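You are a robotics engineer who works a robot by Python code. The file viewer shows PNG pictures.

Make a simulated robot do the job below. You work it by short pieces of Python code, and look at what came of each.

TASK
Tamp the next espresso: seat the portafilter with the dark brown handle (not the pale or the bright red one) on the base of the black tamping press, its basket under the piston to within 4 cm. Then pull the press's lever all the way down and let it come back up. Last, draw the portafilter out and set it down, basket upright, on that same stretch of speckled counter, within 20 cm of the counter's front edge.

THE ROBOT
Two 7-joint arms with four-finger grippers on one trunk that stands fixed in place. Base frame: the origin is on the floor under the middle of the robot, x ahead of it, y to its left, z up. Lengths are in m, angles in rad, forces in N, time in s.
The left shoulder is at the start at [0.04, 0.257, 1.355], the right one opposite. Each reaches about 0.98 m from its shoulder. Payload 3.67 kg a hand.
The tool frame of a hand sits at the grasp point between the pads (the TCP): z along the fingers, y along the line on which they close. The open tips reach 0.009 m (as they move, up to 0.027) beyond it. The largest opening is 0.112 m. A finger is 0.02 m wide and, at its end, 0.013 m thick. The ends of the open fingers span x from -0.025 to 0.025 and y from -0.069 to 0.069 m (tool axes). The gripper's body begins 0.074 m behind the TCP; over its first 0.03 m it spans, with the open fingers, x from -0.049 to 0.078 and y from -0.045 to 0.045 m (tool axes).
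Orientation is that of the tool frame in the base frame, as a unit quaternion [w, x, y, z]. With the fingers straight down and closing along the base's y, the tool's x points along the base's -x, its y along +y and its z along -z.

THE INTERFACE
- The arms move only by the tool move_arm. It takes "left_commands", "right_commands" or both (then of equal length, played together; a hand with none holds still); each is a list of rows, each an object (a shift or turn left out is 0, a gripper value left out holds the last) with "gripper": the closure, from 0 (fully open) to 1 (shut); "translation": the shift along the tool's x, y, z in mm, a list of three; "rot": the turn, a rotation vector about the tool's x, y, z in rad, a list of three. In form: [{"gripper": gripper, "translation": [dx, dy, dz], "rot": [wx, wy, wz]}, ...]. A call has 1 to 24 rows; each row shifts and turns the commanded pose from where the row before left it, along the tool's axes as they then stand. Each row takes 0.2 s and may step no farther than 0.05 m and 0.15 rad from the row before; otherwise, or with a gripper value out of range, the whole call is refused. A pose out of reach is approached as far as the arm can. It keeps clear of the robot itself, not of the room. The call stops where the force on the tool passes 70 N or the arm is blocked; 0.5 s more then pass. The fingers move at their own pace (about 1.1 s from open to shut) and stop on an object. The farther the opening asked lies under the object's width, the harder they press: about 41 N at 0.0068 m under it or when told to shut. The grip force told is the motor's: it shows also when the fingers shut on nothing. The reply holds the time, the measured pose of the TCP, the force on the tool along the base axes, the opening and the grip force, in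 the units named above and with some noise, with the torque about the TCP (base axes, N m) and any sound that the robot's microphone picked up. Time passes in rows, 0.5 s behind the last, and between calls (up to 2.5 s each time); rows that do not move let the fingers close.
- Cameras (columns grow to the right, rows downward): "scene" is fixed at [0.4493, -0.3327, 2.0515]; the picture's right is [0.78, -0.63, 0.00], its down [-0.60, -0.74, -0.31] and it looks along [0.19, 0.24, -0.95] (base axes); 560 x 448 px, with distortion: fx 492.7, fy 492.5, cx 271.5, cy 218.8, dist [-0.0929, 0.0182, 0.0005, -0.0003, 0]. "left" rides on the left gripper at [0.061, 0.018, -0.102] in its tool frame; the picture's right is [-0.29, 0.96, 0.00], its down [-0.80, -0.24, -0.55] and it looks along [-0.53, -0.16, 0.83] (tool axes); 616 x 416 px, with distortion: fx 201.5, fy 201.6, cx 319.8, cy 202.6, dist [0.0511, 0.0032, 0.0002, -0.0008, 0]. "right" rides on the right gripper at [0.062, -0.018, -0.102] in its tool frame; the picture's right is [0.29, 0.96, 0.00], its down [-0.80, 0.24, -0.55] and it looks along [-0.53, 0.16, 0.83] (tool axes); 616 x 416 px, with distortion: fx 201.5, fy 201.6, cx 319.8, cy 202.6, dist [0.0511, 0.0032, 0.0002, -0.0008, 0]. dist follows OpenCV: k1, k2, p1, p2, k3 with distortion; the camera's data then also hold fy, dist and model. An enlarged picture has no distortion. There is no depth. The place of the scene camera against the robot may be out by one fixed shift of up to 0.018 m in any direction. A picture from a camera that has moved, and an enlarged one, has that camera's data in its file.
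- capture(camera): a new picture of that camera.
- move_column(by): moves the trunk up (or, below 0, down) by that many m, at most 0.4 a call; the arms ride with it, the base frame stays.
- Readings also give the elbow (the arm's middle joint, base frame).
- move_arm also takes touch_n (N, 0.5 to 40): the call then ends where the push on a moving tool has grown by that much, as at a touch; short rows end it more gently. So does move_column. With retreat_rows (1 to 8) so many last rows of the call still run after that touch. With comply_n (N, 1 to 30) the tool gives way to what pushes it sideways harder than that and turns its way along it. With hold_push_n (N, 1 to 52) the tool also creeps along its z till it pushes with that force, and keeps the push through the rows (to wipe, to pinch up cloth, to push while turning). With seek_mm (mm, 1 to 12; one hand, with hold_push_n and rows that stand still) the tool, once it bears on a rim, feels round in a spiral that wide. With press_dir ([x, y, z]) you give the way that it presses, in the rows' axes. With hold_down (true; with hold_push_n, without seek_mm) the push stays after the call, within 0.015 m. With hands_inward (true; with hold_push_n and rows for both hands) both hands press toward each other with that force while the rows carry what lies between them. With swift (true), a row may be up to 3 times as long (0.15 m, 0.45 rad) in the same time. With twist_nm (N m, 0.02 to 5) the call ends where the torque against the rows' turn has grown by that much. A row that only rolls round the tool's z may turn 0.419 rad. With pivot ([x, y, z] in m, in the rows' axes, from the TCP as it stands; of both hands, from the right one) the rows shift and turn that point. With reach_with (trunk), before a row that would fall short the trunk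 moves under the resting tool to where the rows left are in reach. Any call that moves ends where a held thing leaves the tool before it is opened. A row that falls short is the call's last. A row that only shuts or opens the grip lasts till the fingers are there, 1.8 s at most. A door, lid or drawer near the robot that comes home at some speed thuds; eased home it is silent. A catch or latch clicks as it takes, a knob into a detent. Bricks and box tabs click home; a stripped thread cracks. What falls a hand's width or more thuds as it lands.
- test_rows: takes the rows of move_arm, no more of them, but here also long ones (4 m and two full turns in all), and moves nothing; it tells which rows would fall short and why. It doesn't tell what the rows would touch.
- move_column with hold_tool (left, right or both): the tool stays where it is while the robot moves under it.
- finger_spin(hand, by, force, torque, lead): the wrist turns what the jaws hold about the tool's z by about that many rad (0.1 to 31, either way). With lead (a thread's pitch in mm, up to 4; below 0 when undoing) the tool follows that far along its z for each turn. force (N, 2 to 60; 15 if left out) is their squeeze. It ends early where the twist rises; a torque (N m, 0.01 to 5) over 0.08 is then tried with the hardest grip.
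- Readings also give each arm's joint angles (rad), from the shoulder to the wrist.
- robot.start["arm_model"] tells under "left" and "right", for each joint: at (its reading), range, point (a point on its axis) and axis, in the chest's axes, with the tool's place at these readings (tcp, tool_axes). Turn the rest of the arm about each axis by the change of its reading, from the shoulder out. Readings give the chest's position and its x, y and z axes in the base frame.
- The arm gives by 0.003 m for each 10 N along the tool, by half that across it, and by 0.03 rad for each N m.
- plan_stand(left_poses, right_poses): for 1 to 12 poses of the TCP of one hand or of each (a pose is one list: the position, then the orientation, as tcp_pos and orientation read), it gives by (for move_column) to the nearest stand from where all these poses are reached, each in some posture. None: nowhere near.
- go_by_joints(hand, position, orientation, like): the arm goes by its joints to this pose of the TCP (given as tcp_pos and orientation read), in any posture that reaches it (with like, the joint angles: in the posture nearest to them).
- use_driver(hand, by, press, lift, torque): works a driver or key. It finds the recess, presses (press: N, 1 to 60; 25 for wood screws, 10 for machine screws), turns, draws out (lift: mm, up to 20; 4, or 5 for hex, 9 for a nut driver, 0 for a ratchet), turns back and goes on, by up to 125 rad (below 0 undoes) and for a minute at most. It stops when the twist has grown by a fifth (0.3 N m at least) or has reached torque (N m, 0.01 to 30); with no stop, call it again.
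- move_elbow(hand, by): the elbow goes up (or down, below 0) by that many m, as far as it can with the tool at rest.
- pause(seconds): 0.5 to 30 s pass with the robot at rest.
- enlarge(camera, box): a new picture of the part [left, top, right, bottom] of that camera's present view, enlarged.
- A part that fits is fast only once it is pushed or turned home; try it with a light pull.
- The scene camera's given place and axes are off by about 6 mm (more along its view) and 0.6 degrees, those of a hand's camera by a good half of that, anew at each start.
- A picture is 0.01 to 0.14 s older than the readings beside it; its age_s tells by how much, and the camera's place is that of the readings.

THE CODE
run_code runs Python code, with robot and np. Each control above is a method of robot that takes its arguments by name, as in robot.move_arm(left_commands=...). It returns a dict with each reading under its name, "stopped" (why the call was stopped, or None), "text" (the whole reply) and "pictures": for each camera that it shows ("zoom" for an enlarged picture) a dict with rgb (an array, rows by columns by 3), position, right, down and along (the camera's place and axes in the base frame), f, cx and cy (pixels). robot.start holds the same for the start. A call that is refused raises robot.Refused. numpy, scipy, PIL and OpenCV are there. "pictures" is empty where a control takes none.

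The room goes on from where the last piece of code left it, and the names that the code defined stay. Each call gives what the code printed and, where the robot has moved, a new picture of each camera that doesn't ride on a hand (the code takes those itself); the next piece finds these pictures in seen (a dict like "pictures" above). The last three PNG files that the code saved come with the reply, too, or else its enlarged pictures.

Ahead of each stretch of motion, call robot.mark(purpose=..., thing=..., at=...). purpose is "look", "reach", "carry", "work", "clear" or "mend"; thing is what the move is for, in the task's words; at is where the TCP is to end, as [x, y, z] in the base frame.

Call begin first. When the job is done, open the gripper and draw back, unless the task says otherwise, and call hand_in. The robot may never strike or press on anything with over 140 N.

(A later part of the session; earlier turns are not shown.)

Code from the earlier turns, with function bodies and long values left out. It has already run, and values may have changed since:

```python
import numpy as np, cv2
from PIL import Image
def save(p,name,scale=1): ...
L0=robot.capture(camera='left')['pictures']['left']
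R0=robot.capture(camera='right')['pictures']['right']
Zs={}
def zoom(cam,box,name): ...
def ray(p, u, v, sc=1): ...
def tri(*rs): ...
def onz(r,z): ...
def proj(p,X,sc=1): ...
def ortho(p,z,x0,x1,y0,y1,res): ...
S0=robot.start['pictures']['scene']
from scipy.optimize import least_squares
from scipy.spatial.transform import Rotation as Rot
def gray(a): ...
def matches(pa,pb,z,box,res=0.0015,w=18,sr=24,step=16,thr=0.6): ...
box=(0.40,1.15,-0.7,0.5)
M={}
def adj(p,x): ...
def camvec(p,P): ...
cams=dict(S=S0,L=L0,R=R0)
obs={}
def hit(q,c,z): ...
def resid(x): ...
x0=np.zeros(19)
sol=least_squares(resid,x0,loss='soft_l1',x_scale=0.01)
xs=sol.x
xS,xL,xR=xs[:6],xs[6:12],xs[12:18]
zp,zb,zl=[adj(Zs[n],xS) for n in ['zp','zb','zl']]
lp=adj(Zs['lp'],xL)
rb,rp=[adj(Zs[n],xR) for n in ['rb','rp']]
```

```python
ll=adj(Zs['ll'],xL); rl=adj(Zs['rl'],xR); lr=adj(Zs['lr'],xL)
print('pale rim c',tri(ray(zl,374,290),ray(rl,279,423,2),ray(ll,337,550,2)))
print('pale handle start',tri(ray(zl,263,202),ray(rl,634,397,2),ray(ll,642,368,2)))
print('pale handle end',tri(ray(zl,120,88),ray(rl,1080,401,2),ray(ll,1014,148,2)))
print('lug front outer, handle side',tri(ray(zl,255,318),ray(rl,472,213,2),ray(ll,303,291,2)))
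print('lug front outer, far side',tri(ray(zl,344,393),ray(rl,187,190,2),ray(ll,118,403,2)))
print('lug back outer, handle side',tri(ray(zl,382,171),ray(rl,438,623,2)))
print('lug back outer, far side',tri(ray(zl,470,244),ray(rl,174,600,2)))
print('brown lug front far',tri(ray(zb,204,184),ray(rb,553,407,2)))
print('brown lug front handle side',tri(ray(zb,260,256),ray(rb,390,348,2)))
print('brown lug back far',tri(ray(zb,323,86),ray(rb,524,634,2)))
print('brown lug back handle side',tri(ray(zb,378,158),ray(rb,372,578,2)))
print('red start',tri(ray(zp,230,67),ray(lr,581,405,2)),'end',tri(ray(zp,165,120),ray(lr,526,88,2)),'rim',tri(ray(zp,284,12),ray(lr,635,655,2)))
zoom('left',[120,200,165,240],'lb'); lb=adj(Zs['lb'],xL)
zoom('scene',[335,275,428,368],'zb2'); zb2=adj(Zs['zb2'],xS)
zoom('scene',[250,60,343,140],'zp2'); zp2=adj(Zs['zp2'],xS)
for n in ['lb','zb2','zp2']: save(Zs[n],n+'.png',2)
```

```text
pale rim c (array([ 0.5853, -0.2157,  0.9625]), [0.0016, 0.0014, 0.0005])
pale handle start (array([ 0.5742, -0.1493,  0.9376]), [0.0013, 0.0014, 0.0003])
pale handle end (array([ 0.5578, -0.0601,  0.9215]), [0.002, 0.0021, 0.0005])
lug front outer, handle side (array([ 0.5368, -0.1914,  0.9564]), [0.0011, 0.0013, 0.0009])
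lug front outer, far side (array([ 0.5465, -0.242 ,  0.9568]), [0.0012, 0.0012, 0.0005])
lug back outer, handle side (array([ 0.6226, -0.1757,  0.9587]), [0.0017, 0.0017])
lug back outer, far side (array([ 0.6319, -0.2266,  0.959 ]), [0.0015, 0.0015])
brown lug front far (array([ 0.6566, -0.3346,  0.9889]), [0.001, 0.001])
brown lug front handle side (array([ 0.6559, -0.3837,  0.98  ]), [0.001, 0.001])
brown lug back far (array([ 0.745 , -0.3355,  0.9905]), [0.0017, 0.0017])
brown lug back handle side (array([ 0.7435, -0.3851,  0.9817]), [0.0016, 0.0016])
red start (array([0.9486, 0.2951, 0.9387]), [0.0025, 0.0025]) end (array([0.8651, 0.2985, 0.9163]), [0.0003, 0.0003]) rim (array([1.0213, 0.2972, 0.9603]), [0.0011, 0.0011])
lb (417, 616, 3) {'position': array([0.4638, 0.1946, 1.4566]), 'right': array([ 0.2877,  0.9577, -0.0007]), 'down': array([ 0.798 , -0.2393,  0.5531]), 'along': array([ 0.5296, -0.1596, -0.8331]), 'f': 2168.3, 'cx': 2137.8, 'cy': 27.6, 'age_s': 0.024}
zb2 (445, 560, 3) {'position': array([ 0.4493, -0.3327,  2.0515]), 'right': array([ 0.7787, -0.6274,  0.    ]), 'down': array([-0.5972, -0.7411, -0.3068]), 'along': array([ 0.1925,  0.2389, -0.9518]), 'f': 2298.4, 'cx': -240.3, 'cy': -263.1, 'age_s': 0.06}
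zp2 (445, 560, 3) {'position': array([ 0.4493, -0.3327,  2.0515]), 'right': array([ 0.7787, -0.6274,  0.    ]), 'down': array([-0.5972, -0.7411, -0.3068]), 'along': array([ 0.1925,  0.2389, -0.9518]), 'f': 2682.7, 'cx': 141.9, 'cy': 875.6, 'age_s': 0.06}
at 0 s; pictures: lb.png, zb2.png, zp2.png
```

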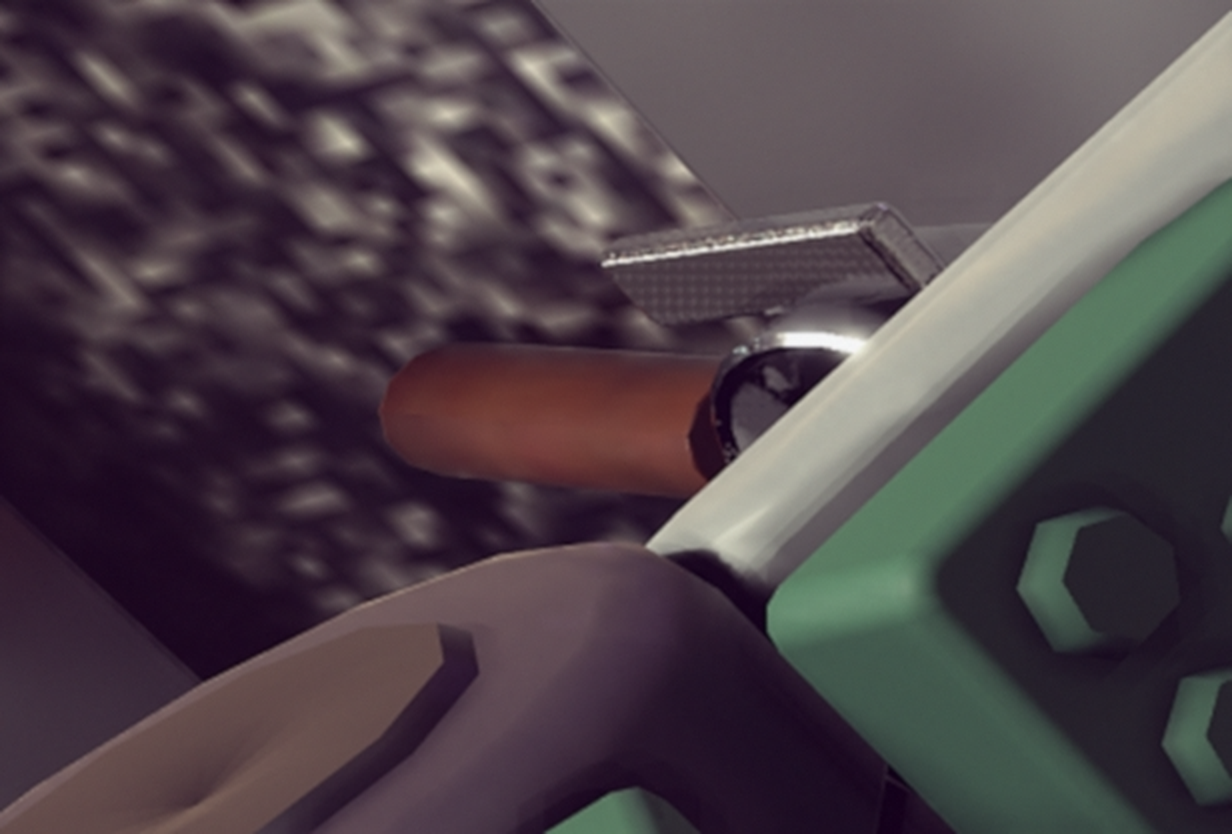

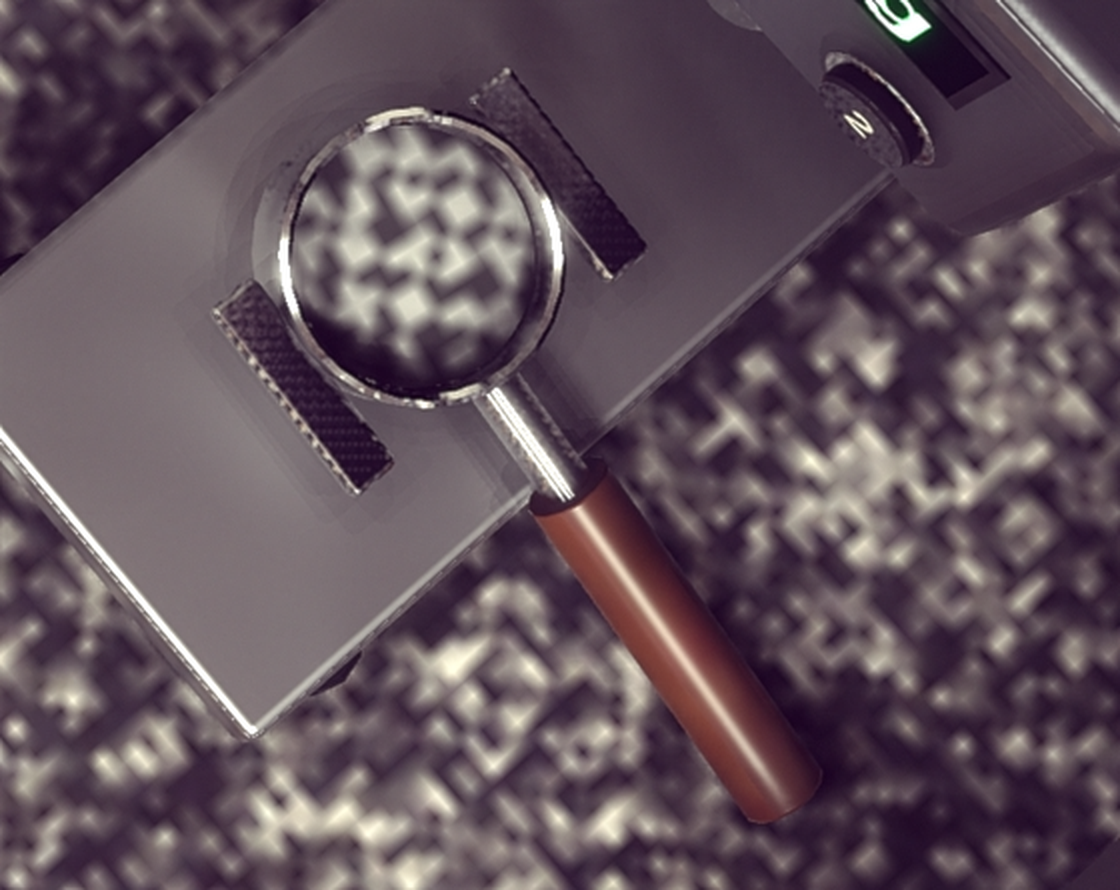

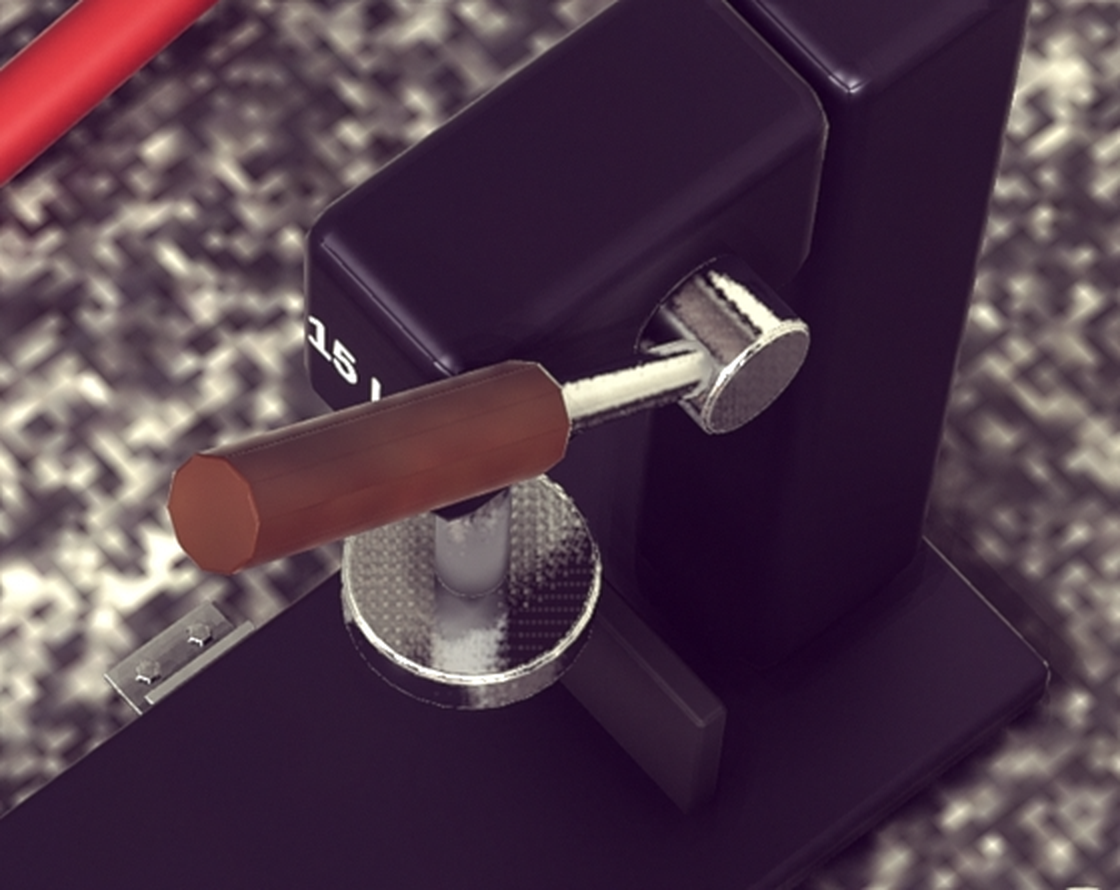

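```python
print('brown handle start',tri(ray(zb2,568,487,2),ray(lb,735,425,2)))
print('brown handle end',tri(ray(zb2,787,795,2),ray(lb,432,407,2)), onz(ray(zb2,787,795,2),0.9215))
zoom('scene',[360,230,560,448],'zm'); zm=adj(Zs['zm'],xS)
zoom('right',[0,70,220,340],'rm'); rm=adj(Zs['rm'],xR)
zoom('left',[0,160,180,380],'lm'); lm=adj(Zs['lm'],xL)
def saveg(p,name,scale=2,g=0.6):
    a=(255*(np.asarray(p['rgb'])/255.)**g).astype(np.uint8)
    im=Image.fromarray(a); im.resize((im.width*scale,im.height*scale),Image.LANCZOS).save(name)
for n in ['zm','rm','lm']: saveg(Zs[n],n+'.png',2)
```

```text
brown handle start (array([ 0.6969, -0.4156,  0.9571]), [0.0009, 0.0009])
brown handle end (array([ 0.6963, -0.5014,  0.9219]), [0.0004, 0.0004]) [ 0.6969 -0.5013  0.9215]
zm (445, 560, 3) {'position': array([ 0.4493, -0.3327,  2.0515]), 'right': array([ 0.7787, -0.6274,  0.    ]), 'down': array([-0.5972, -0.7411, -0.3068]), 'along': array([ 0.1925,  0.2389, -0.9518]), 'f': 953.8, 'cx': -33.8, 'cy': -21.9, 'age_s': 0.06}
rm (417, 616, 3) {'position': array([ 0.3107, -0.2336,  1.4427]), 'right': array([-0.2861,  0.9582, -0.0005]), 'down': array([0.7983, 0.2387, 0.553 ]), 'along': array([ 0.5299,  0.1578, -0.8332]), 'f': 322.4, 'cx': 479.0, 'cy': 205.0, 'age_s': 0.018}
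lm (417, 616, 3) {'position': array([0.4638, 0.1946, 1.4566]), 'right': array([ 0.2877,  0.9577, -0.0007]), 'down': array([ 0.798 , -0.2393,  0.5531]), 'along': array([ 0.5296, -0.1596, -0.8331]), 'f': 403.3, 'cx': 599.3, 'cy': 82.9, 'age_s': 0.024}
at 0 s; pictures: zm.png, rm.png, lm.png
```

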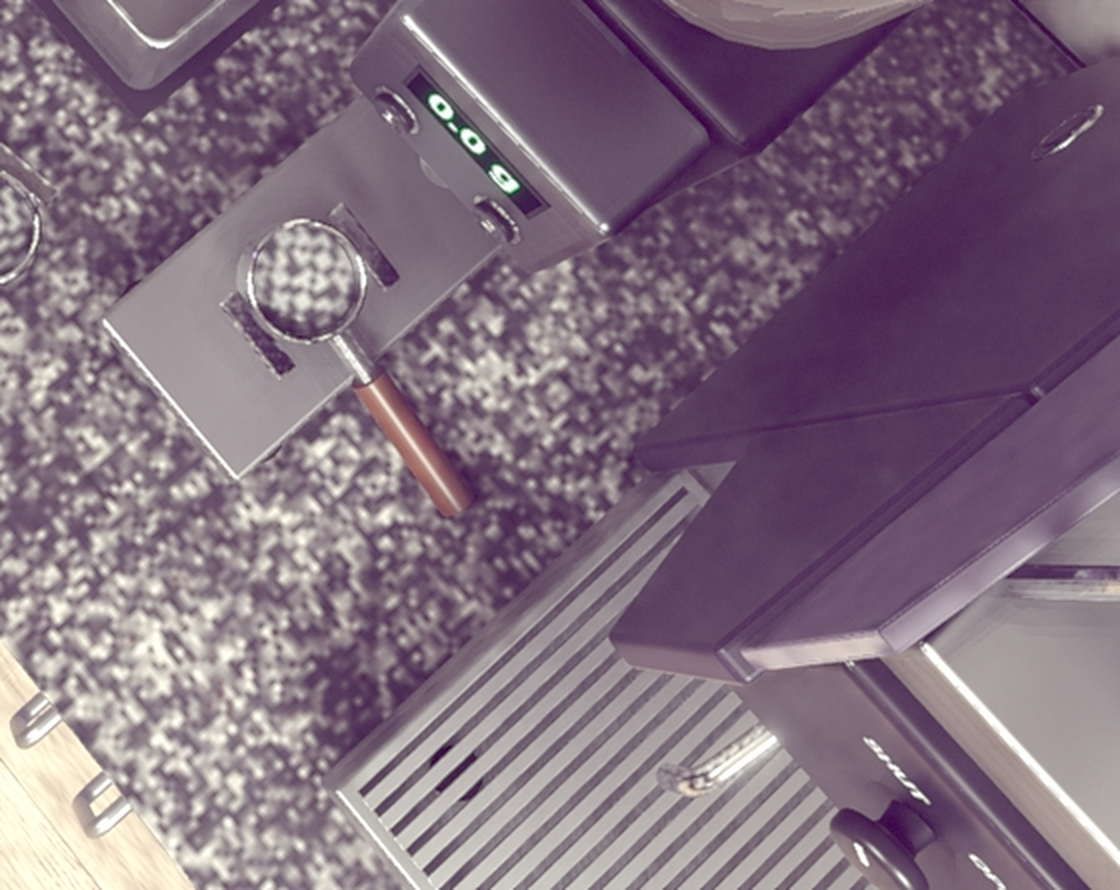

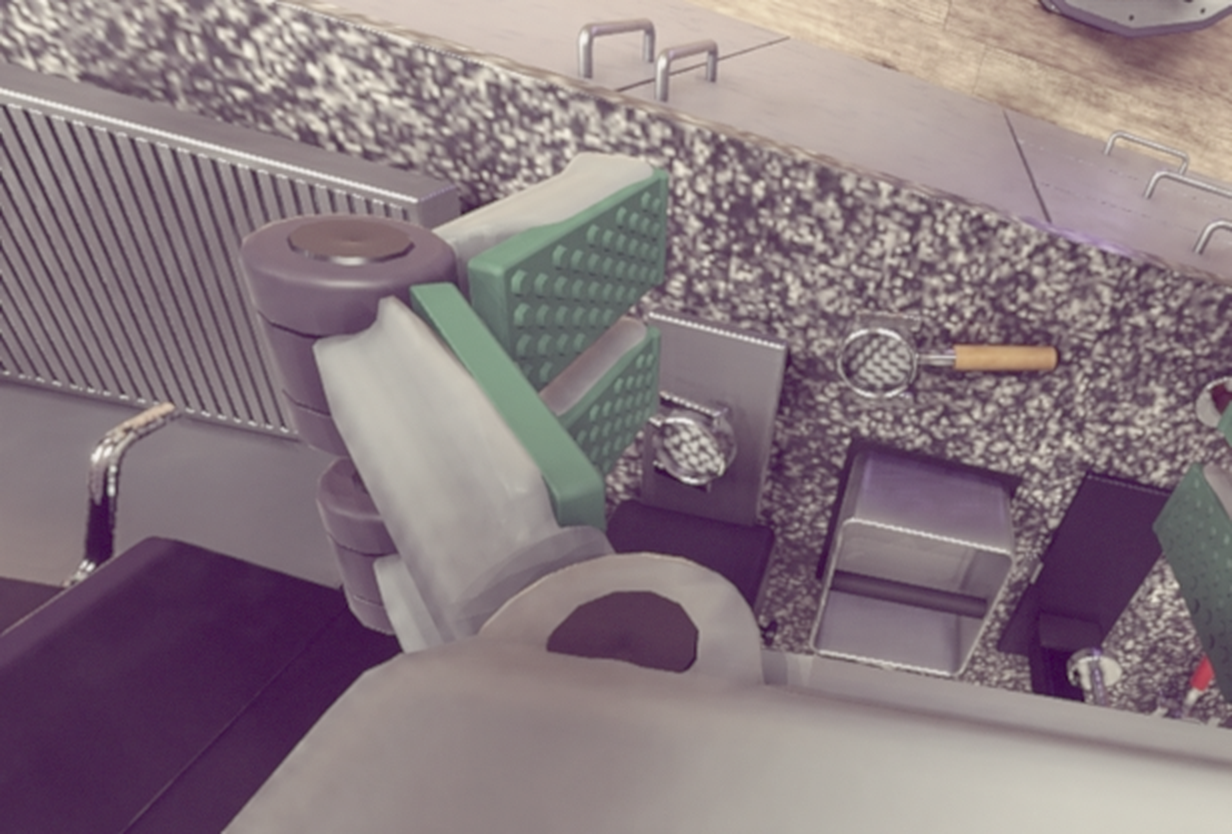

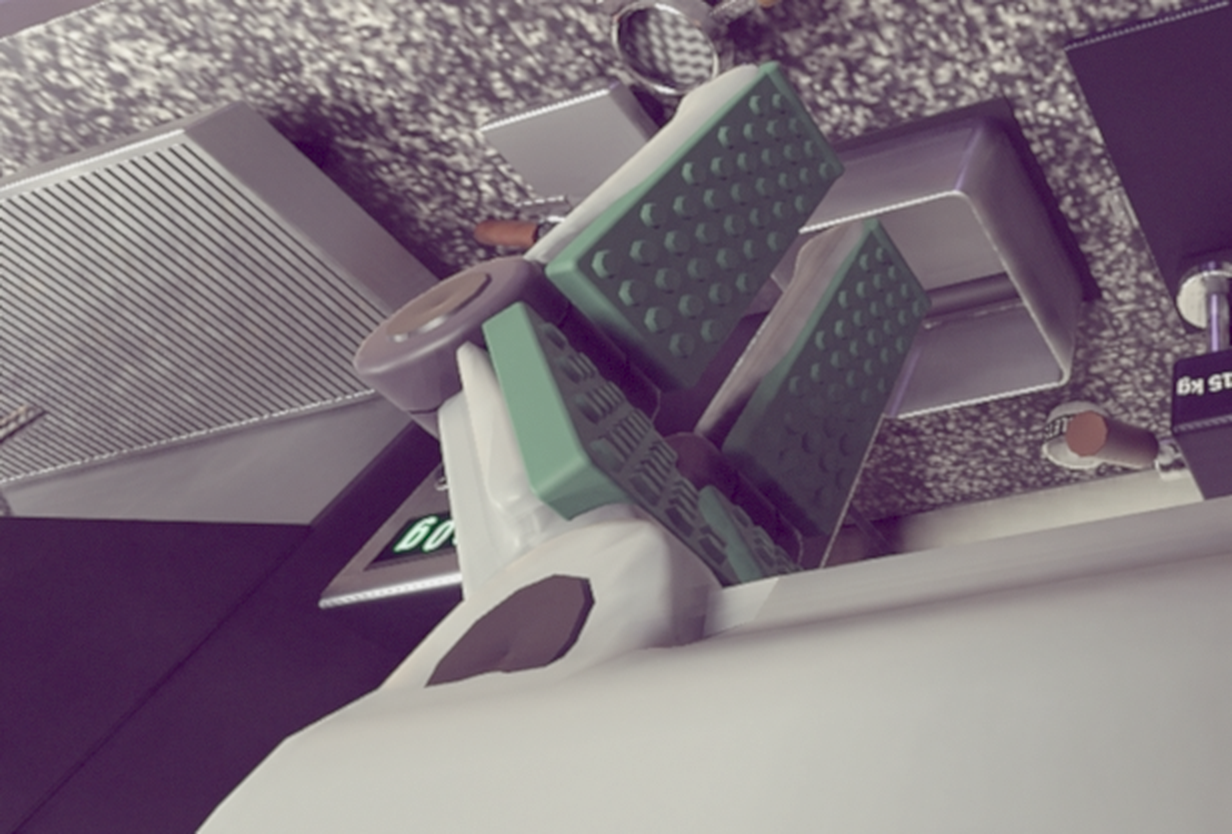

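```python
zm=adj(Zs['zm'],xS);rm=adj(Zs['rm'],xR);lm=adj(Zs['lm'],xL)
print('tray top front-left',tri(ray(zm,336,793,2),ray(rm,417,203,2),ray(lm,184,131,2)))
print('tray bottom front-left',tri(ray(rm,459,188,2),ray(lm,240,101,2)))
print('tray top back-left',onz(ray(zm,690,470,2),0.97))
print('panel lower front',tri(ray(zm,610,637,2),ray(rm,157,538,2)))
print('wand tip',tri(ray(zm,668,775,2),ray(rm,170,409,2),ray(lm,41,411,2)))
print('panel base front',onz(ray(zm,633,455,2),0.91))
def ony(r,y):
    o,d=r; return (o+d*(y-o[1])/d[1]).round(4)
def onx(r,x):
    o,d=r; return (o+d*(x-o[0])/d[0]).round(4)
for uv in [(610,637),(720,652),(740,465),(1030,393),(885,635)]:
    print(uv,ony(ray(zm,*uv,2),-0.555))
print('panel inner corner',tri(ray(zm,738,463,2),ray(lm,310,525,2)))
print('grinder head top front right',tri(ray(zm,603,232,2),ray(lm,320,606,2)))
print('grinder display',tri(ray(zm,503,181,2),ray(lm,412,537,2)))
print('grinder head low right',onx(ray(zm,530,270,2),0.735), 'left',onx(ray(zm,350,70,2),0.735))
print('knock rim fl',tri(ray(rm,1010,553,2),ray(lm,962,192,2)))
print('knock rim bl',tri(ray(rm,962,673,2),ray(lm,1066,382,2)))
Sa=adj(S0,xS);La=adj(L0,xL);Ra=adj(R0,xR)
print('tamper top',tri(ray(Sa,364,366,2),ray(La,601,252,2)))
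print('tamper base',onz(ray(Sa,372,392,2),0.92))
for uv in [(183,277),(400,570),(660,890)]: print('edge',onz(ray(Sa,*uv,2),0.91))
# press
print('head top front right',tri(ray(zp2,443,362,2),ray(lp,584,660,2)))
print('head top front left',tri(ray(zp2,323,240,2),ray(lp,682,646,2)))
print('head bottom front left',tri(ray(zp2,312,385,2),ray(lp,675,550,2)))
print('lever end',tri(ray(zp2,213,514,2),ray(lp,456,669,2)))
print('lever grip start',tri(ray(zp2,545,410,2),ray(lp,545,692,2)))
print('hub outer face',tri(ray(zp2,757,378,2),ray(lp,560,722,2)))
print('hub at y=.049',ony(ray(zp2,728,348,2),0.049))
print('stop top right',tri(ray(zp2,706,724,2),ray(rp,416,558,2)),'bottom',tri(ray(zp2,690,815,2),ray(rp,412,478,2)))
print('stop bottom left',tri(ray(lp,712,400,2),ray(rp,568,503,2)))
print('piston top',tri(ray(zp2,472,572,2),ray(lp,640,481,2),ray(rp,557,629,2)))
```

```text
tray top front-left (array([ 0.5393, -0.5542,  0.9823]), [0.0019, 0.0012, 0.0007])
tray bottom front-left (array([ 0.5377, -0.5476,  0.9464]), [0.0004, 0.0004])
tray top back-left [ 0.7951 -0.5601  0.97  ]
panel lower front (array([ 0.6445, -0.5392,  1.2094]), [0.0031, 0.0031])
wand tip (array([ 0.6463, -0.6149,  1.1199]), [0.0007, 0.0007, 0.0013])
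panel base front [ 0.7951 -0.546   0.91  ]
(610, 637) [ 0.6643 -0.555   1.1319]
(720, 652) [ 0.6632 -0.555   1.2612]
(740, 465) [ 0.7862 -0.555   1.0635]
(1030, 393) [ 0.8108 -0.555   1.2971]
(885, 635) [ 0.6791 -0.555   1.3724]
panel inner corner (array([ 0.7724, -0.5377,  1.1287]), [0.0081, 0.0081])
grinder head top front right (array([ 0.7634, -0.4176,  1.2108]), [0.0013, 0.0013])
grinder display (array([ 0.7559, -0.3754,  1.181 ]), [0.0012, 0.0012])
grinder head low right [ 0.735  -0.4119  1.1836] left [ 0.735  -0.2944  1.1863]
knock rim fl (array([ 0.7206, -0.0504,  1.0116]), [0.0001, 0.0001])
knock rim bl (array([ 0.8992, -0.0444,  1.0227]), [0.0029, 0.0029])
tamper top (array([0.5561, 0.1196, 0.9808]), [0.0008, 0.0008])
tamper base [0.5501 0.1128 0.92  ]
edge [0.4546 0.4017 0.91  ]
edge [ 0.4462 -0.0804  0.91  ]
edge [ 0.4518 -0.5314  0.91  ]
head top front right (array([0.8259, 0.0715, 1.1511]), [0.0003, 0.0003])
head top front left (array([0.8287, 0.1102, 1.1484]), [0.0032, 0.0032])
head bottom front left (array([0.8262, 0.1107, 1.0984]), [0.0026, 0.0026])
lever end (array([0.7538, 0.0493, 1.2044]), [0.001, 0.001])
lever grip start (array([0.8338, 0.051 , 1.155 ]), [0.002, 0.002])
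hub outer face (array([0.8795, 0.0407, 1.1346]), [0.0034, 0.0034])
hub at y=.049 [0.8793 0.049  1.1288]
stop top right (array([0.8855, 0.0481, 0.9738]), [0.0009, 0.0009]) bottom (array([0.8846, 0.0498, 0.9311]), [0.0021, 0.0021])
stop bottom left (array([0.8833, 0.1278, 0.931 ]), [0.0017, 0.0017])
piston top (array([0.8517, 0.0899, 1.023 ]), [0.0017, 0.0011, 0.0009])
at 0 s; pictures: none, as the robot has not moved
```

```python
def q2R(q): return Rot.from_quat([q[1],q[2],q[3],q[0]]).as_matrix()
def R2q(R):
    x,y,z,w=Rot.from_matrix(R).as_quat(); return [float(w),float(x),float(y),float(z)]
D=np.deg2rad
def Rtool(head,a,b=0):
    # head: heading (deg) of the handle->basket direction (= tool x side); a: wrist leans to the handle's end; b: wrist leans to the left of heading
    R0_=np.array([[1,0,0],[0,-1,0],[0,0,-1.]])
    return Rot.from_euler('z',D(head)).as_matrix()@Rot.from_euler('x',-D(b)).as_matrix()@Rot.from_euler('y',-D(a)).as_matrix()@R0_
print(Rtool(90,5,6)); print(Rtool(0,20,0))
def pose(p,R): return [float(v) for v in p]+R2q(R)
tests={'pick':pose([0.696,-0.451,0.953],Rtool(90,3,6)),
'press upright':pose([0.747,0.09,0.952],Rtool(0,-7,6)),
'press upright yaw':pose([0.74,0.06,0.952],Rtool(15,-7,6)),
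'front of base':pose([0.635,0.05,0.945],Rtool(15,-3,6)),
'press a20':pose([0.742,0.072,0.957],Rtool(10,20,0)),
'press a25':pose([0.742,0.072,0.957],Rtool(10,25,0)),
'press a20 h0':pose([0.742,0.09,0.957],Rtool(0,20,0)),
'lever top':pose([0.773,0.049,1.2],Rtool(0,20,0)),
'lever low':pose([0.77,0.049,1.07],Rtool(0,80,0)),
}
for k,v in tests.items():
    r=robot.plan_stand(right_poses=[v]); print(k,r['text'])
```

```text
[[-0.0091  0.9945  0.1041]
 [ 0.9962 -0.      0.0872]
 [ 0.0867  0.1045 -0.9907]]
[[ 0.9397  0.      0.342 ]
 [ 0.     -1.      0.    ]
 [ 0.342   0.     -0.9397]]
pick by: -0.1
press upright by: None
press upright yaw by: None
front of base by: -0.1
press a20 by: -0.1
press a25 by: -0.2
press a20 h0 by: -0.2
lever top by: None
lever low by: -0.2
at 0 s; pictures: scene
```

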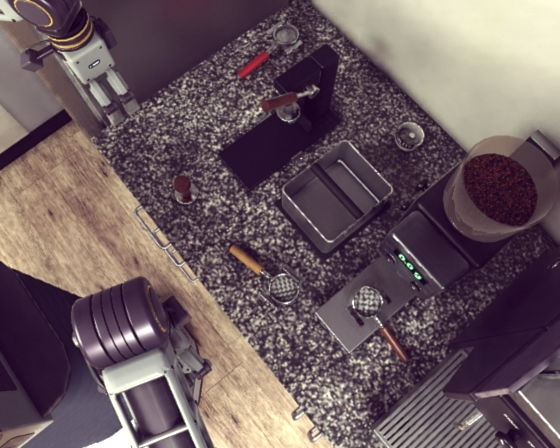

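```python
from scipy.spatial.transform import Slerp
ST=robot.start
def cur(r,h='right'): return np.array(r[h+'_tcp_pos'],float),q2R(r[h+'_orientation'])
def rows_from(p0,R0,poses,grips=None):
    rows=[];p,R=p0,R0
    for i,(p1,R1) in enumerate(poses):
        row={'translation':[float(v) for v in R.T@(np.array(p1)-p)*1000],'rot':[float(v) for v in Rot.from_matrix(R.T@R1).as_rotvec()]}
        if grips is not None and grips[i] is not None: row['gripper']=float(grips[i])
        rows.append(row);p,R=np.array(p1),R1
    return rows
p0,Rr0=cur(ST)
seq=[([0.66,-0.45,1.06],Rtool(90,3,6)),([0.696,-0.451,0.953],Rtool(90,3,6)),([0.62,-0.40,1.08],Rtool(90,-7,6)),([0.60,0.0,1.06],Rtool(25,-7,6)),([0.635,0.05,0.945],Rtool(15,-3,6)),([0.63,0.05,0.95],Rtool(15,27,0)),([0.742,0.072,0.957],Rtool(10,22,0)),([0.68,0.05,1.15],Rtool(0,30,0)),([0.773,0.049,1.2],Rtool(0,30,-10)),([0.77,0.049,1.07],Rtool(0,90,0))]
print(robot.test_rows(right_commands=rows_from(p0,Rr0,seq))['text'])
AM=ST['arm_model']
def fk(h,q,chest=None):
    m=AM[h];T=np.eye(4);pts=[];axs=[]
    for i in range(7):
        a=np.array(m['axis'][i]);a/=np.linalg.norm(a);p=np.array(m['point'][i])
        pts.append(T[:3,:3]@p+T[:3,3]);axs.append(T[:3,:3]@a)
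        R=Rot.from_rotvec(a*(q[i]-m['at'][i])).as_matrix();A=np.eye(4);A[:3,:3]=R;A[:3,3]=p-R@p;T=T@A
    c=np.array(ST['chest position']) if chest is None else chest
    return T[:3,:3]@np.array(m['tcp'])+T[:3,3]+c,T[:3,:3]@np.array(m['tool_axes']).T,np.array(pts)+c,np.array(axs)
print(fk('right',ST['right_joint angles']))
```

```text
right hand would fall short: row 10 (row 10: joint 3, 5 at its end (1 is at the shoulder); short by 0.007 m and 0.052 rad; another posture of the arm reaches the last pose; with reach_with the robot looks for a place from which the rows are in reach)
(array([ 0.3678, -0.2155,  1.3444]), array([[-1.    ,  0.0029,  0.0073],
       [ 0.0029,  1.    ,  0.0007],
       [-0.0073,  0.0007, -1.    ]]), array([[ 0.0407, -0.1816,  1.3557],
       [ 0.0407, -0.2571,  1.3557],
       [ 0.0903, -0.3498,  1.3628],
       [ 0.2295, -0.5524,  1.397 ],
       [ 0.2911, -0.4541,  1.4596],
       [ 0.3663, -0.2156,  1.5659],
       [ 0.3667, -0.2155,  1.5109]]), array([[ 0.    , -1.    ,  0.0003],
       [ 0.1398, -0.0003, -0.9902],
       [ 0.4711, -0.8795,  0.0668],
       [-0.5111, -0.2105,  0.8333],
       [ 0.2765,  0.8777,  0.3913],
       [-0.9529,  0.3032, -0.0068],
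       [ 0.0073,  0.0007, -1.    ]]))
at 0 s; pictures: scene
```

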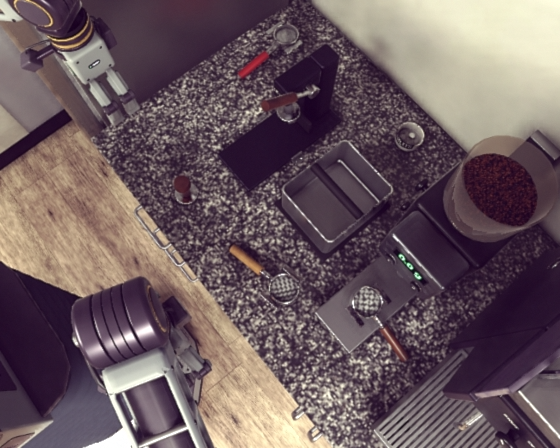

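```python
FL=Rot.from_euler('z',np.pi).as_matrix()
HUB=np.array([0.880,0.049,1.130])
def lever_pose(th,a0,roll,r=0.118,flip=False,back=0.008):
    # th: lever elevation in deg; a0: tool lean at th=30; roll about lever axis
    u=np.array([-np.cos(D(30)),0,np.sin(D(30))])
    R=Rot.from_rotvec(-u*D(-roll)).as_matrix()@Rtool(0,a0,0)
    if flip: R=R@FL
    p=HUB+r*u-back*R[:,2]
    Q=Rot.from_euler('y',-D(30-th)).as_matrix()
    return HUB+Q@(p-HUB),Q@R
print(lever_pose(30,25,0),lever_pose(-30,25,0),lever_pose(30,25,-15))
import re
for a0 in (15,20,25):
  for roll in (0,-15,-25):
    sq=seq[:8]+[lever_pose(t,a0,roll) for t in (30,10,-10,-20,-30,-40,-50)]
    print('R',a0,roll,robot.test_rows(right_commands=rows_from(p0,Rr0,sq))['text'][:200])
pl,Rl=cur(ST,'left')
for flip in (True,False):
  for a0 in (15,25):
    sq=[lever_pose(t,a0,0,flip=flip) for t in (30,10,-10,-20,-30,-40,-50)]
    print('L direct',flip,a0,robot.test_rows(left_commands=rows_from(pl,Rl,sq))['text'][:200])
    F=FL if flip else np.eye(3)
    sq=[([0.63,0.09,0.95],Rtool(0,25,0)@F),([0.742,0.09,0.957],Rtool(0,20,0)@F),([0.68,0.07,1.15],Rtool(0,25,0)@F)]+sq
    print('L all',flip,a0,robot.test_rows(left_commands=rows_from(pl,Rl,sq))['text'][:200])
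```

```text
(array([0.7744, 0.049 , 1.1963]), array([[ 0.9063,  0.    ,  0.4226],
       [ 0.    , -1.    ,  0.    ],
       [ 0.4226,  0.    , -0.9063]])) (array([0.7698, 0.049 , 1.0717]), array([[ 0.0872,  0.    ,  0.9962],
       [ 0.    , -1.    ,  0.    ],
       [ 0.9962,  0.    , -0.0872]])) (array([0.7743, 0.0478, 1.1961]), array([[ 0.8924, -0.1294,  0.4324],
       [-0.212 , -0.9659,  0.1485],
       [ 0.3984, -0.2241, -0.8894]]))
R 15 0 right hand would fall short: row 15 (row 15: joint 3, 5 at its end (1 is at the shoulder); short by 0.022 m and 0.175 rad; another posture of the arm reaches the last pose; with reach_with the robot l
R 15 -15 right hand would fall short: row 13, 14, 15 (row 13: joint 3, 5 at its end (1 is at the shoulder); short by 0.006 m and 0.052 rad; another posture of the arm reaches the last pose; with reach_with the
R 15 -25 right hand would fall short: row 12, 13, 14, 15 (row 12: joint 5 at its end (1 is at the shoulder); short by 0.009 m and 0.07 rad; another posture of the arm reaches the last pose; with reach_with the
R 20 0 right hand would fall short: row 14, 15 (row 14: joint 3, 5 at its end (1 is at the shoulder); short by 0.009 m and 0.07 rad; another posture of the arm reaches the last pose; with reach_with the robo
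R 20 -15 right hand would fall short: row 13, 14, 15 (row 13: joint 3, 5 at its end (1 is at the shoulder); short by 0.012 m and 0.105 rad; another posture of the arm reaches the last pose; with reach_with the
R 20 -25 right hand would fall short: row 12, 13, 14, 15 (row 12: joint 5 at its end (1 is at the shoulder); short by 0.015 m and 0.122 rad; another posture of the arm reaches the last pose; with reach_with th
R 25 0 right hand would fall short: row 14, 15 (row 14: joint 3, 5 at its end (1 is at the shoulder); short by 0.018 m and 0.14 rad; another posture of the arm reaches the last pose; with reach_with the robo
R 25 -15 right hand would fall short: row 13, 14, 15 (row 13: joint 3, 5 at its end (1 is at the shoulder); short by 0.02 m and 0.157 rad; another posture of the arm reaches the last pose; with reach_with the 
R 25 -25 right hand would fall short: row 12, 13, 14, 15 (row 12: joint 3, 5 at its end (1 is at the shoulder); short by 0.016 m and 0.14 rad; another posture of the arm reaches the last pose; with reach_with 
L direct True 15 every row is in reach
L all True 15 every row is in reach
L direct True 25 every row is in reach
L all True 25 every row is in reach
L direct False 15 every row is in reach
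L all False 15 every row is in reach
L direct False 25 every row is in reach
L all False 25 every row is in reach
at 0 s; pictures: scene
```

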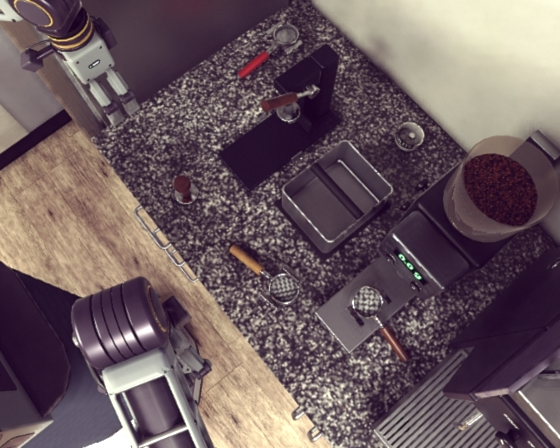

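```python
zoom('scene',[0,0,170,180],'zf'); zf=adj(Zs['zf'],xS)
zoom('right',[390,100,616,300],'rf'); rf=adj(Zs['rf'],xR)
zoom('scene',[370,200,463,310],'zg'); zg=adj(Zs['zg'],xS)
for n in ['zf','rf','zg']: saveg(Zs[n],n+'.png',2)
```

```text
zf (445, 560, 3) {'position': array([ 0.4493, -0.3327,  2.0515]), 'right': array([ 0.7787, -0.6274,  0.    ]), 'down': array([-0.5972, -0.7411, -0.3068]), 'along': array([ 0.1925,  0.2389, -0.9518]), 'f': 1152.4, 'cx': 717.2, 'cy': 536.7, 'age_s': 0.06}
rf (417, 616, 3) {'position': array([ 0.3107, -0.2336,  1.4427]), 'right': array([-0.2861,  0.9582, -0.0005]), 'down': array([0.7983, 0.2387, 0.553 ]), 'along': array([ 0.5299,  0.1578, -0.8332]), 'f': 428.0, 'cx': -20.2, 'cy': 213.7, 'age_s': 0.018}
zg (445, 560, 3) {'position': array([ 0.4493, -0.3327,  2.0515]), 'right': array([ 0.7787, -0.6274,  0.    ]), 'down': array([-0.5972, -0.7411, -0.3068]), 'along': array([ 0.1925,  0.2389, -0.9518]), 'f': 1961.8, 'cx': -305.0, 'cy': 75.9, 'age_s': 0.06}
at 0 s; pictures: zf.png, rf.png, zg.png
```

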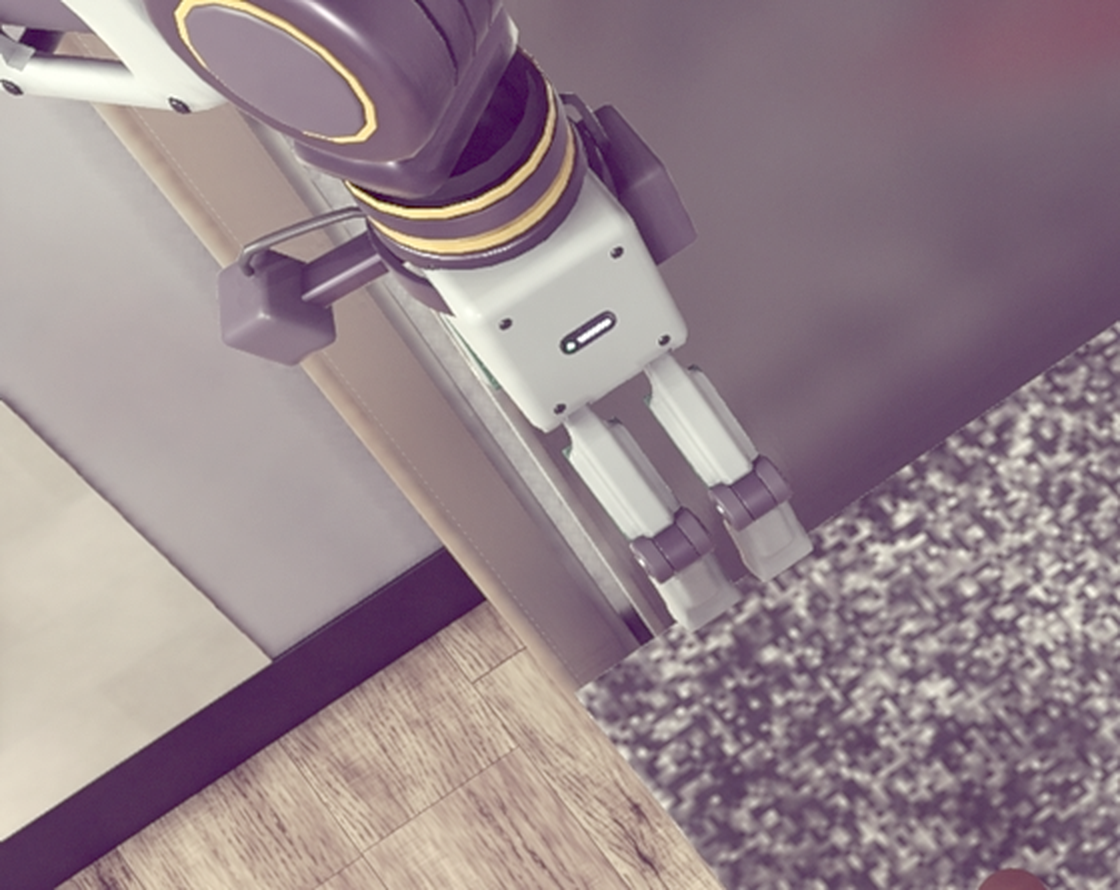

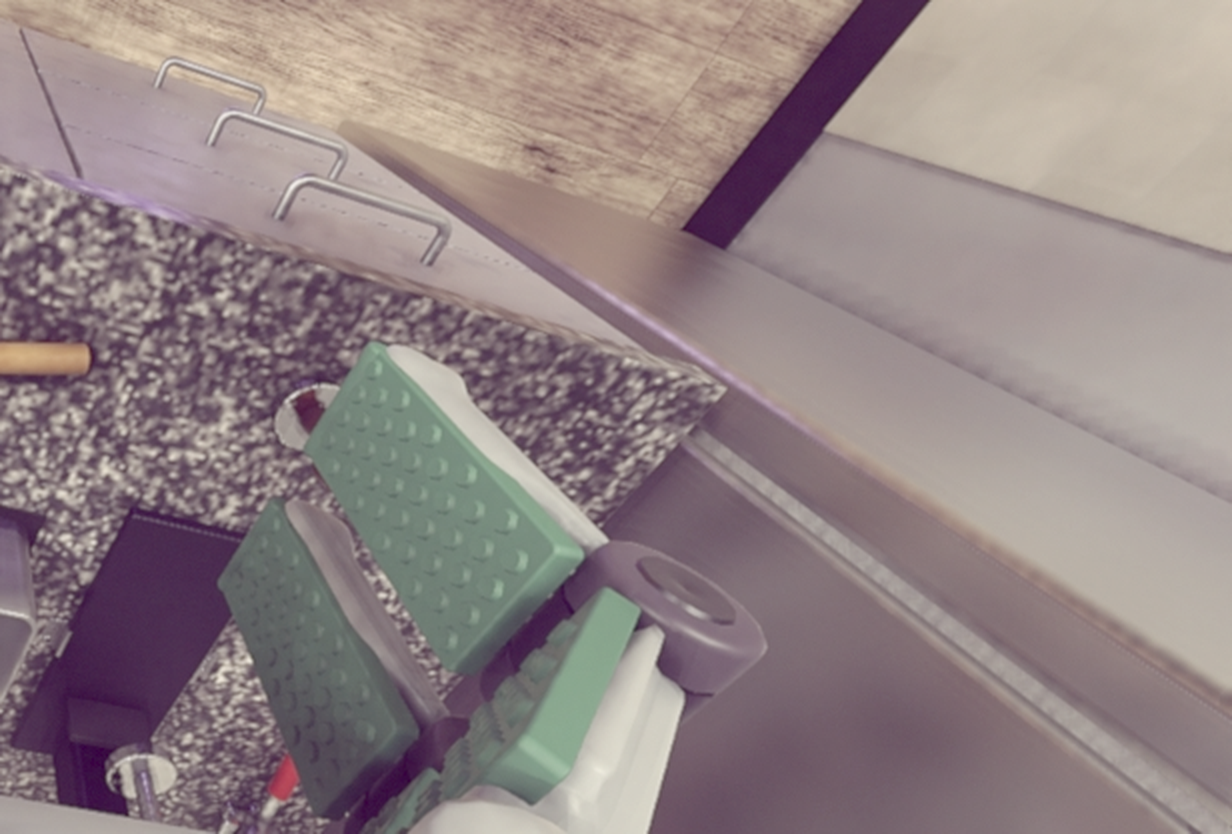

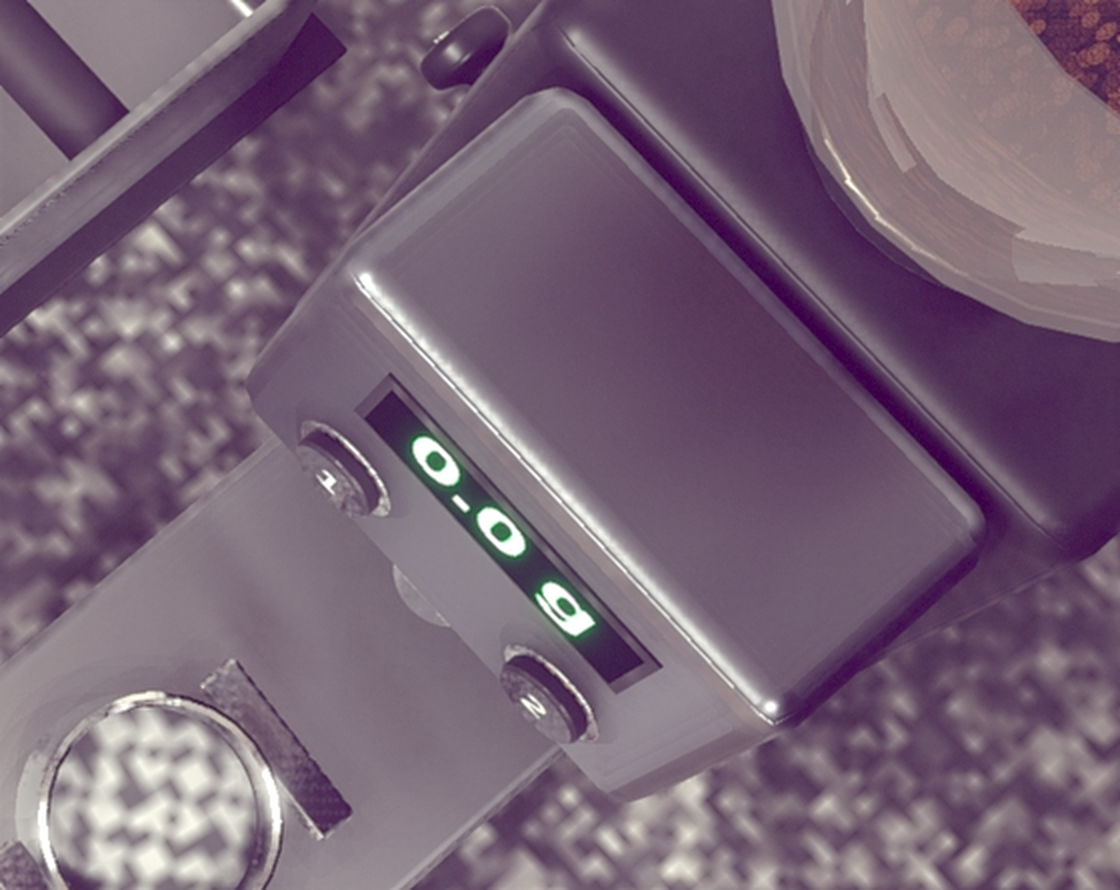

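```python
print(proj(zf,np.array([[0.4638,0.1946,1.4566],[0.5252,0.1766,1.3542],[0.5252,0.1766,1.5757],[0.500,0.1766-0.069,1.345],[0.550,0.1766-0.069,1.345],[0.500,0.1766-0.056,1.345]]),2))
for nm,uv,y in [('cube c',(277,305),0.195),('cube c',(277,305),0.177),('cube far',(218,290),0.195),('cube low',(295,365),0.177),('cube top',(240,258),0.195),('box',(696,235),0.16),('box top',(610,107),0.16),('tip L',(692,631),0.112),('tip L2',(738,600),0.112),('tip R',(765,582),0.112),('tip R2',(812,551),0.112),('body bl',(545,430),0.14),('body br',(687,338),0.14)]:
    print(nm,ony(ray(zf,*uv,2),y)-pl)
print('fridge front',ony(ray(zf,300,365,2),0.405),ony(ray(zf,90,103,2),0.405))
```

```text
[[316.1805 311.6388]
 [640.3388 433.3706]
 [340.8725 -69.1416]
 [699.8633 628.1334]
 [822.3801 544.2908]
 [678.3981 601.5236]]
cube c [-0.0692  0.0184  0.112 ]
cube c [-0.0691  0.0004  0.131 ]
cube far [-0.0795  0.0184  0.1279]
cube low [-0.0757  0.0004  0.1086]
cube top [-0.0692  0.0184  0.1334]
box [ 0.0437 -0.0166  0.0847]
box top [ 0.0375 -0.0166  0.1456]
tip L [-0.0275 -0.0646 -0.0147]
tip L2 [-0.0088 -0.0646 -0.0149]
tip R [ 0.0022 -0.0646 -0.0152]
tip R2 [ 0.0214 -0.0646 -0.0157]
body bl [-0.0291 -0.0366  0.0736]
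body br [ 0.0226 -0.0366  0.0732]
fridge front [0.4475 0.405  1.2104] [0.4477 0.405  1.3661]
at 0 s; pictures: none, as the robot has not moved
```

```python
from scipy.interpolate import CubicSpline, PchipInterpolator
from scipy.spatial.transform import RotationSpline
def path(p0,R0,wps,vmax=0.04,wmax=0.12,n=None,nmin=3,ease=0.3):
    P=np.array([p0]+[w[0] for w in wps],float); Rs=Rot.from_matrix(np.array([R0]+[w[1] for w in wps]))
    seg=[max(np.linalg.norm(P[i+1]-P[i])/vmax,(Rs[i].inv()*Rs[i+1]).magnitude()/wmax,1e-3) for i in range(len(P)-1)]
    t=np.concatenate([[0],np.cumsum(seg)])
    fp=PchipInterpolator(t,P) if len(P)>2 else (lambda s:P[0]+np.outer(s/t[-1],P[1]-P[0]))
    fr=Slerp(t,Rs)
    if n is None: n=max(nmin,int(np.ceil(t[-1]/(1-ease*0.75))))
    while True:
        u=(np.arange(n)+0.5)/n; v=np.minimum(1,np.minimum(u,1-u)/ease*0.8+0.2); s_=np.cumsum(v)/v.sum()*t[-1]; s_[-1]=t[-1]
        s_=np.clip(s_,0,t[-1])
        out=list(zip(fp(s_),fr(s_).as_matrix()))
        rr=rows_from(p0,R0,out)
        if max(np.linalg.norm(r['translation']) for r in rr)<49.5 and max(np.linalg.norm(r['rot']) for r in rr)<0.149: break
        n+=1
    return out
LAST=ST
def show(r,hs=('right',)):
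    print('t',r.get('time'),'stopped',r['stopped'])
    for h in hs:
        print(h,'pos',r[h+'_tcp_pos'],'F',r[h+'_force'],'M',r[h+'_moment'],'w',r[h+'_width'],'gf',r[h+'_gripper_force'],'\n   q',r[h+'_joint angles'],'elbow',r[h+'_elbow'],'ori',r[h+'_orientation'])
    print('chest',r['chest position'])
    for l in r['text'].split('\n'):
        if not re.match(r'(left_|right_|time|trunk travel|chest)',l): print('  >',l)
CMD={'right':cur(ST,'right'),'left':cur(ST,'left')}
def go(h,wps,grip=None,extra=None,test=False,**kw):
    global LAST
    pk={k:kw.pop(k) for k in ['vmax','wmax','n','nmin','ease'] if k in kw}
    ps=path(*CMD[h],wps,**pk)
    g=[None]*len(ps)
    if grip is not None: g[0]=grip
    rows=rows_from(*CMD[h],ps,g)+(extra or [])
    t=robot.test_rows(**{h+'_commands':rows})['text']
    if test or 'every row' not in t:
        print(len(rows),t); return None
    r=robot.move_arm(**{h+'_commands':rows},**kw); LAST=r
    CMD[h]=ps[-1] if r['stopped'] is None else cur(r,h)
    show(r,(h,)); print('   err',np.array(r[h+'_tcp_pos'])-ps[-1][0],Rot.from_matrix(q2R(r[h+'_orientation'])@ps[-1][1].T).as_rotvec())
    return r
pre=np.array([0.680,-0.447,1.035]);Rg=Rtool(90,3,4)
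robot.mark(purpose='reach',thing='portafilter with the dark brown handle',at=[0.696,-0.451,0.953])
r=go('right',[([0.60,-0.40,1.17],Slerp([0,1],Rot.from_matrix([Rr0,Rg]))(0.8).as_matrix()),(pre,Rg)],grip=0.5,wmax=0.135)
R1=robot.capture(camera='right')['pictures']['right']; save(R1,'r1.png',2)
```

```text
t 4.8 stopped None
right pos [0.6823, -0.447, 1.0393] F [0.1, -0.3, -0.9] M [-0.04, 0.0, 0.02] w 0.0556 gf 0.1 
   q [1.356, 0.946, -1.457, 1.201, -1.641, 1.382, -1.326] elbow [0.2669, -0.5231, 1.3102] ori [0.008, 0.705, 0.708, 0.042]
chest [0.0064, -0.001, 1.3528]
  > right joints allow a turn about the tool's z of: [4.363, -1.571]
   err [0.0023 0.     0.0043] [-0.0043 -0.001   0.0022]
at 5 s; pictures: scene, r1.png
```

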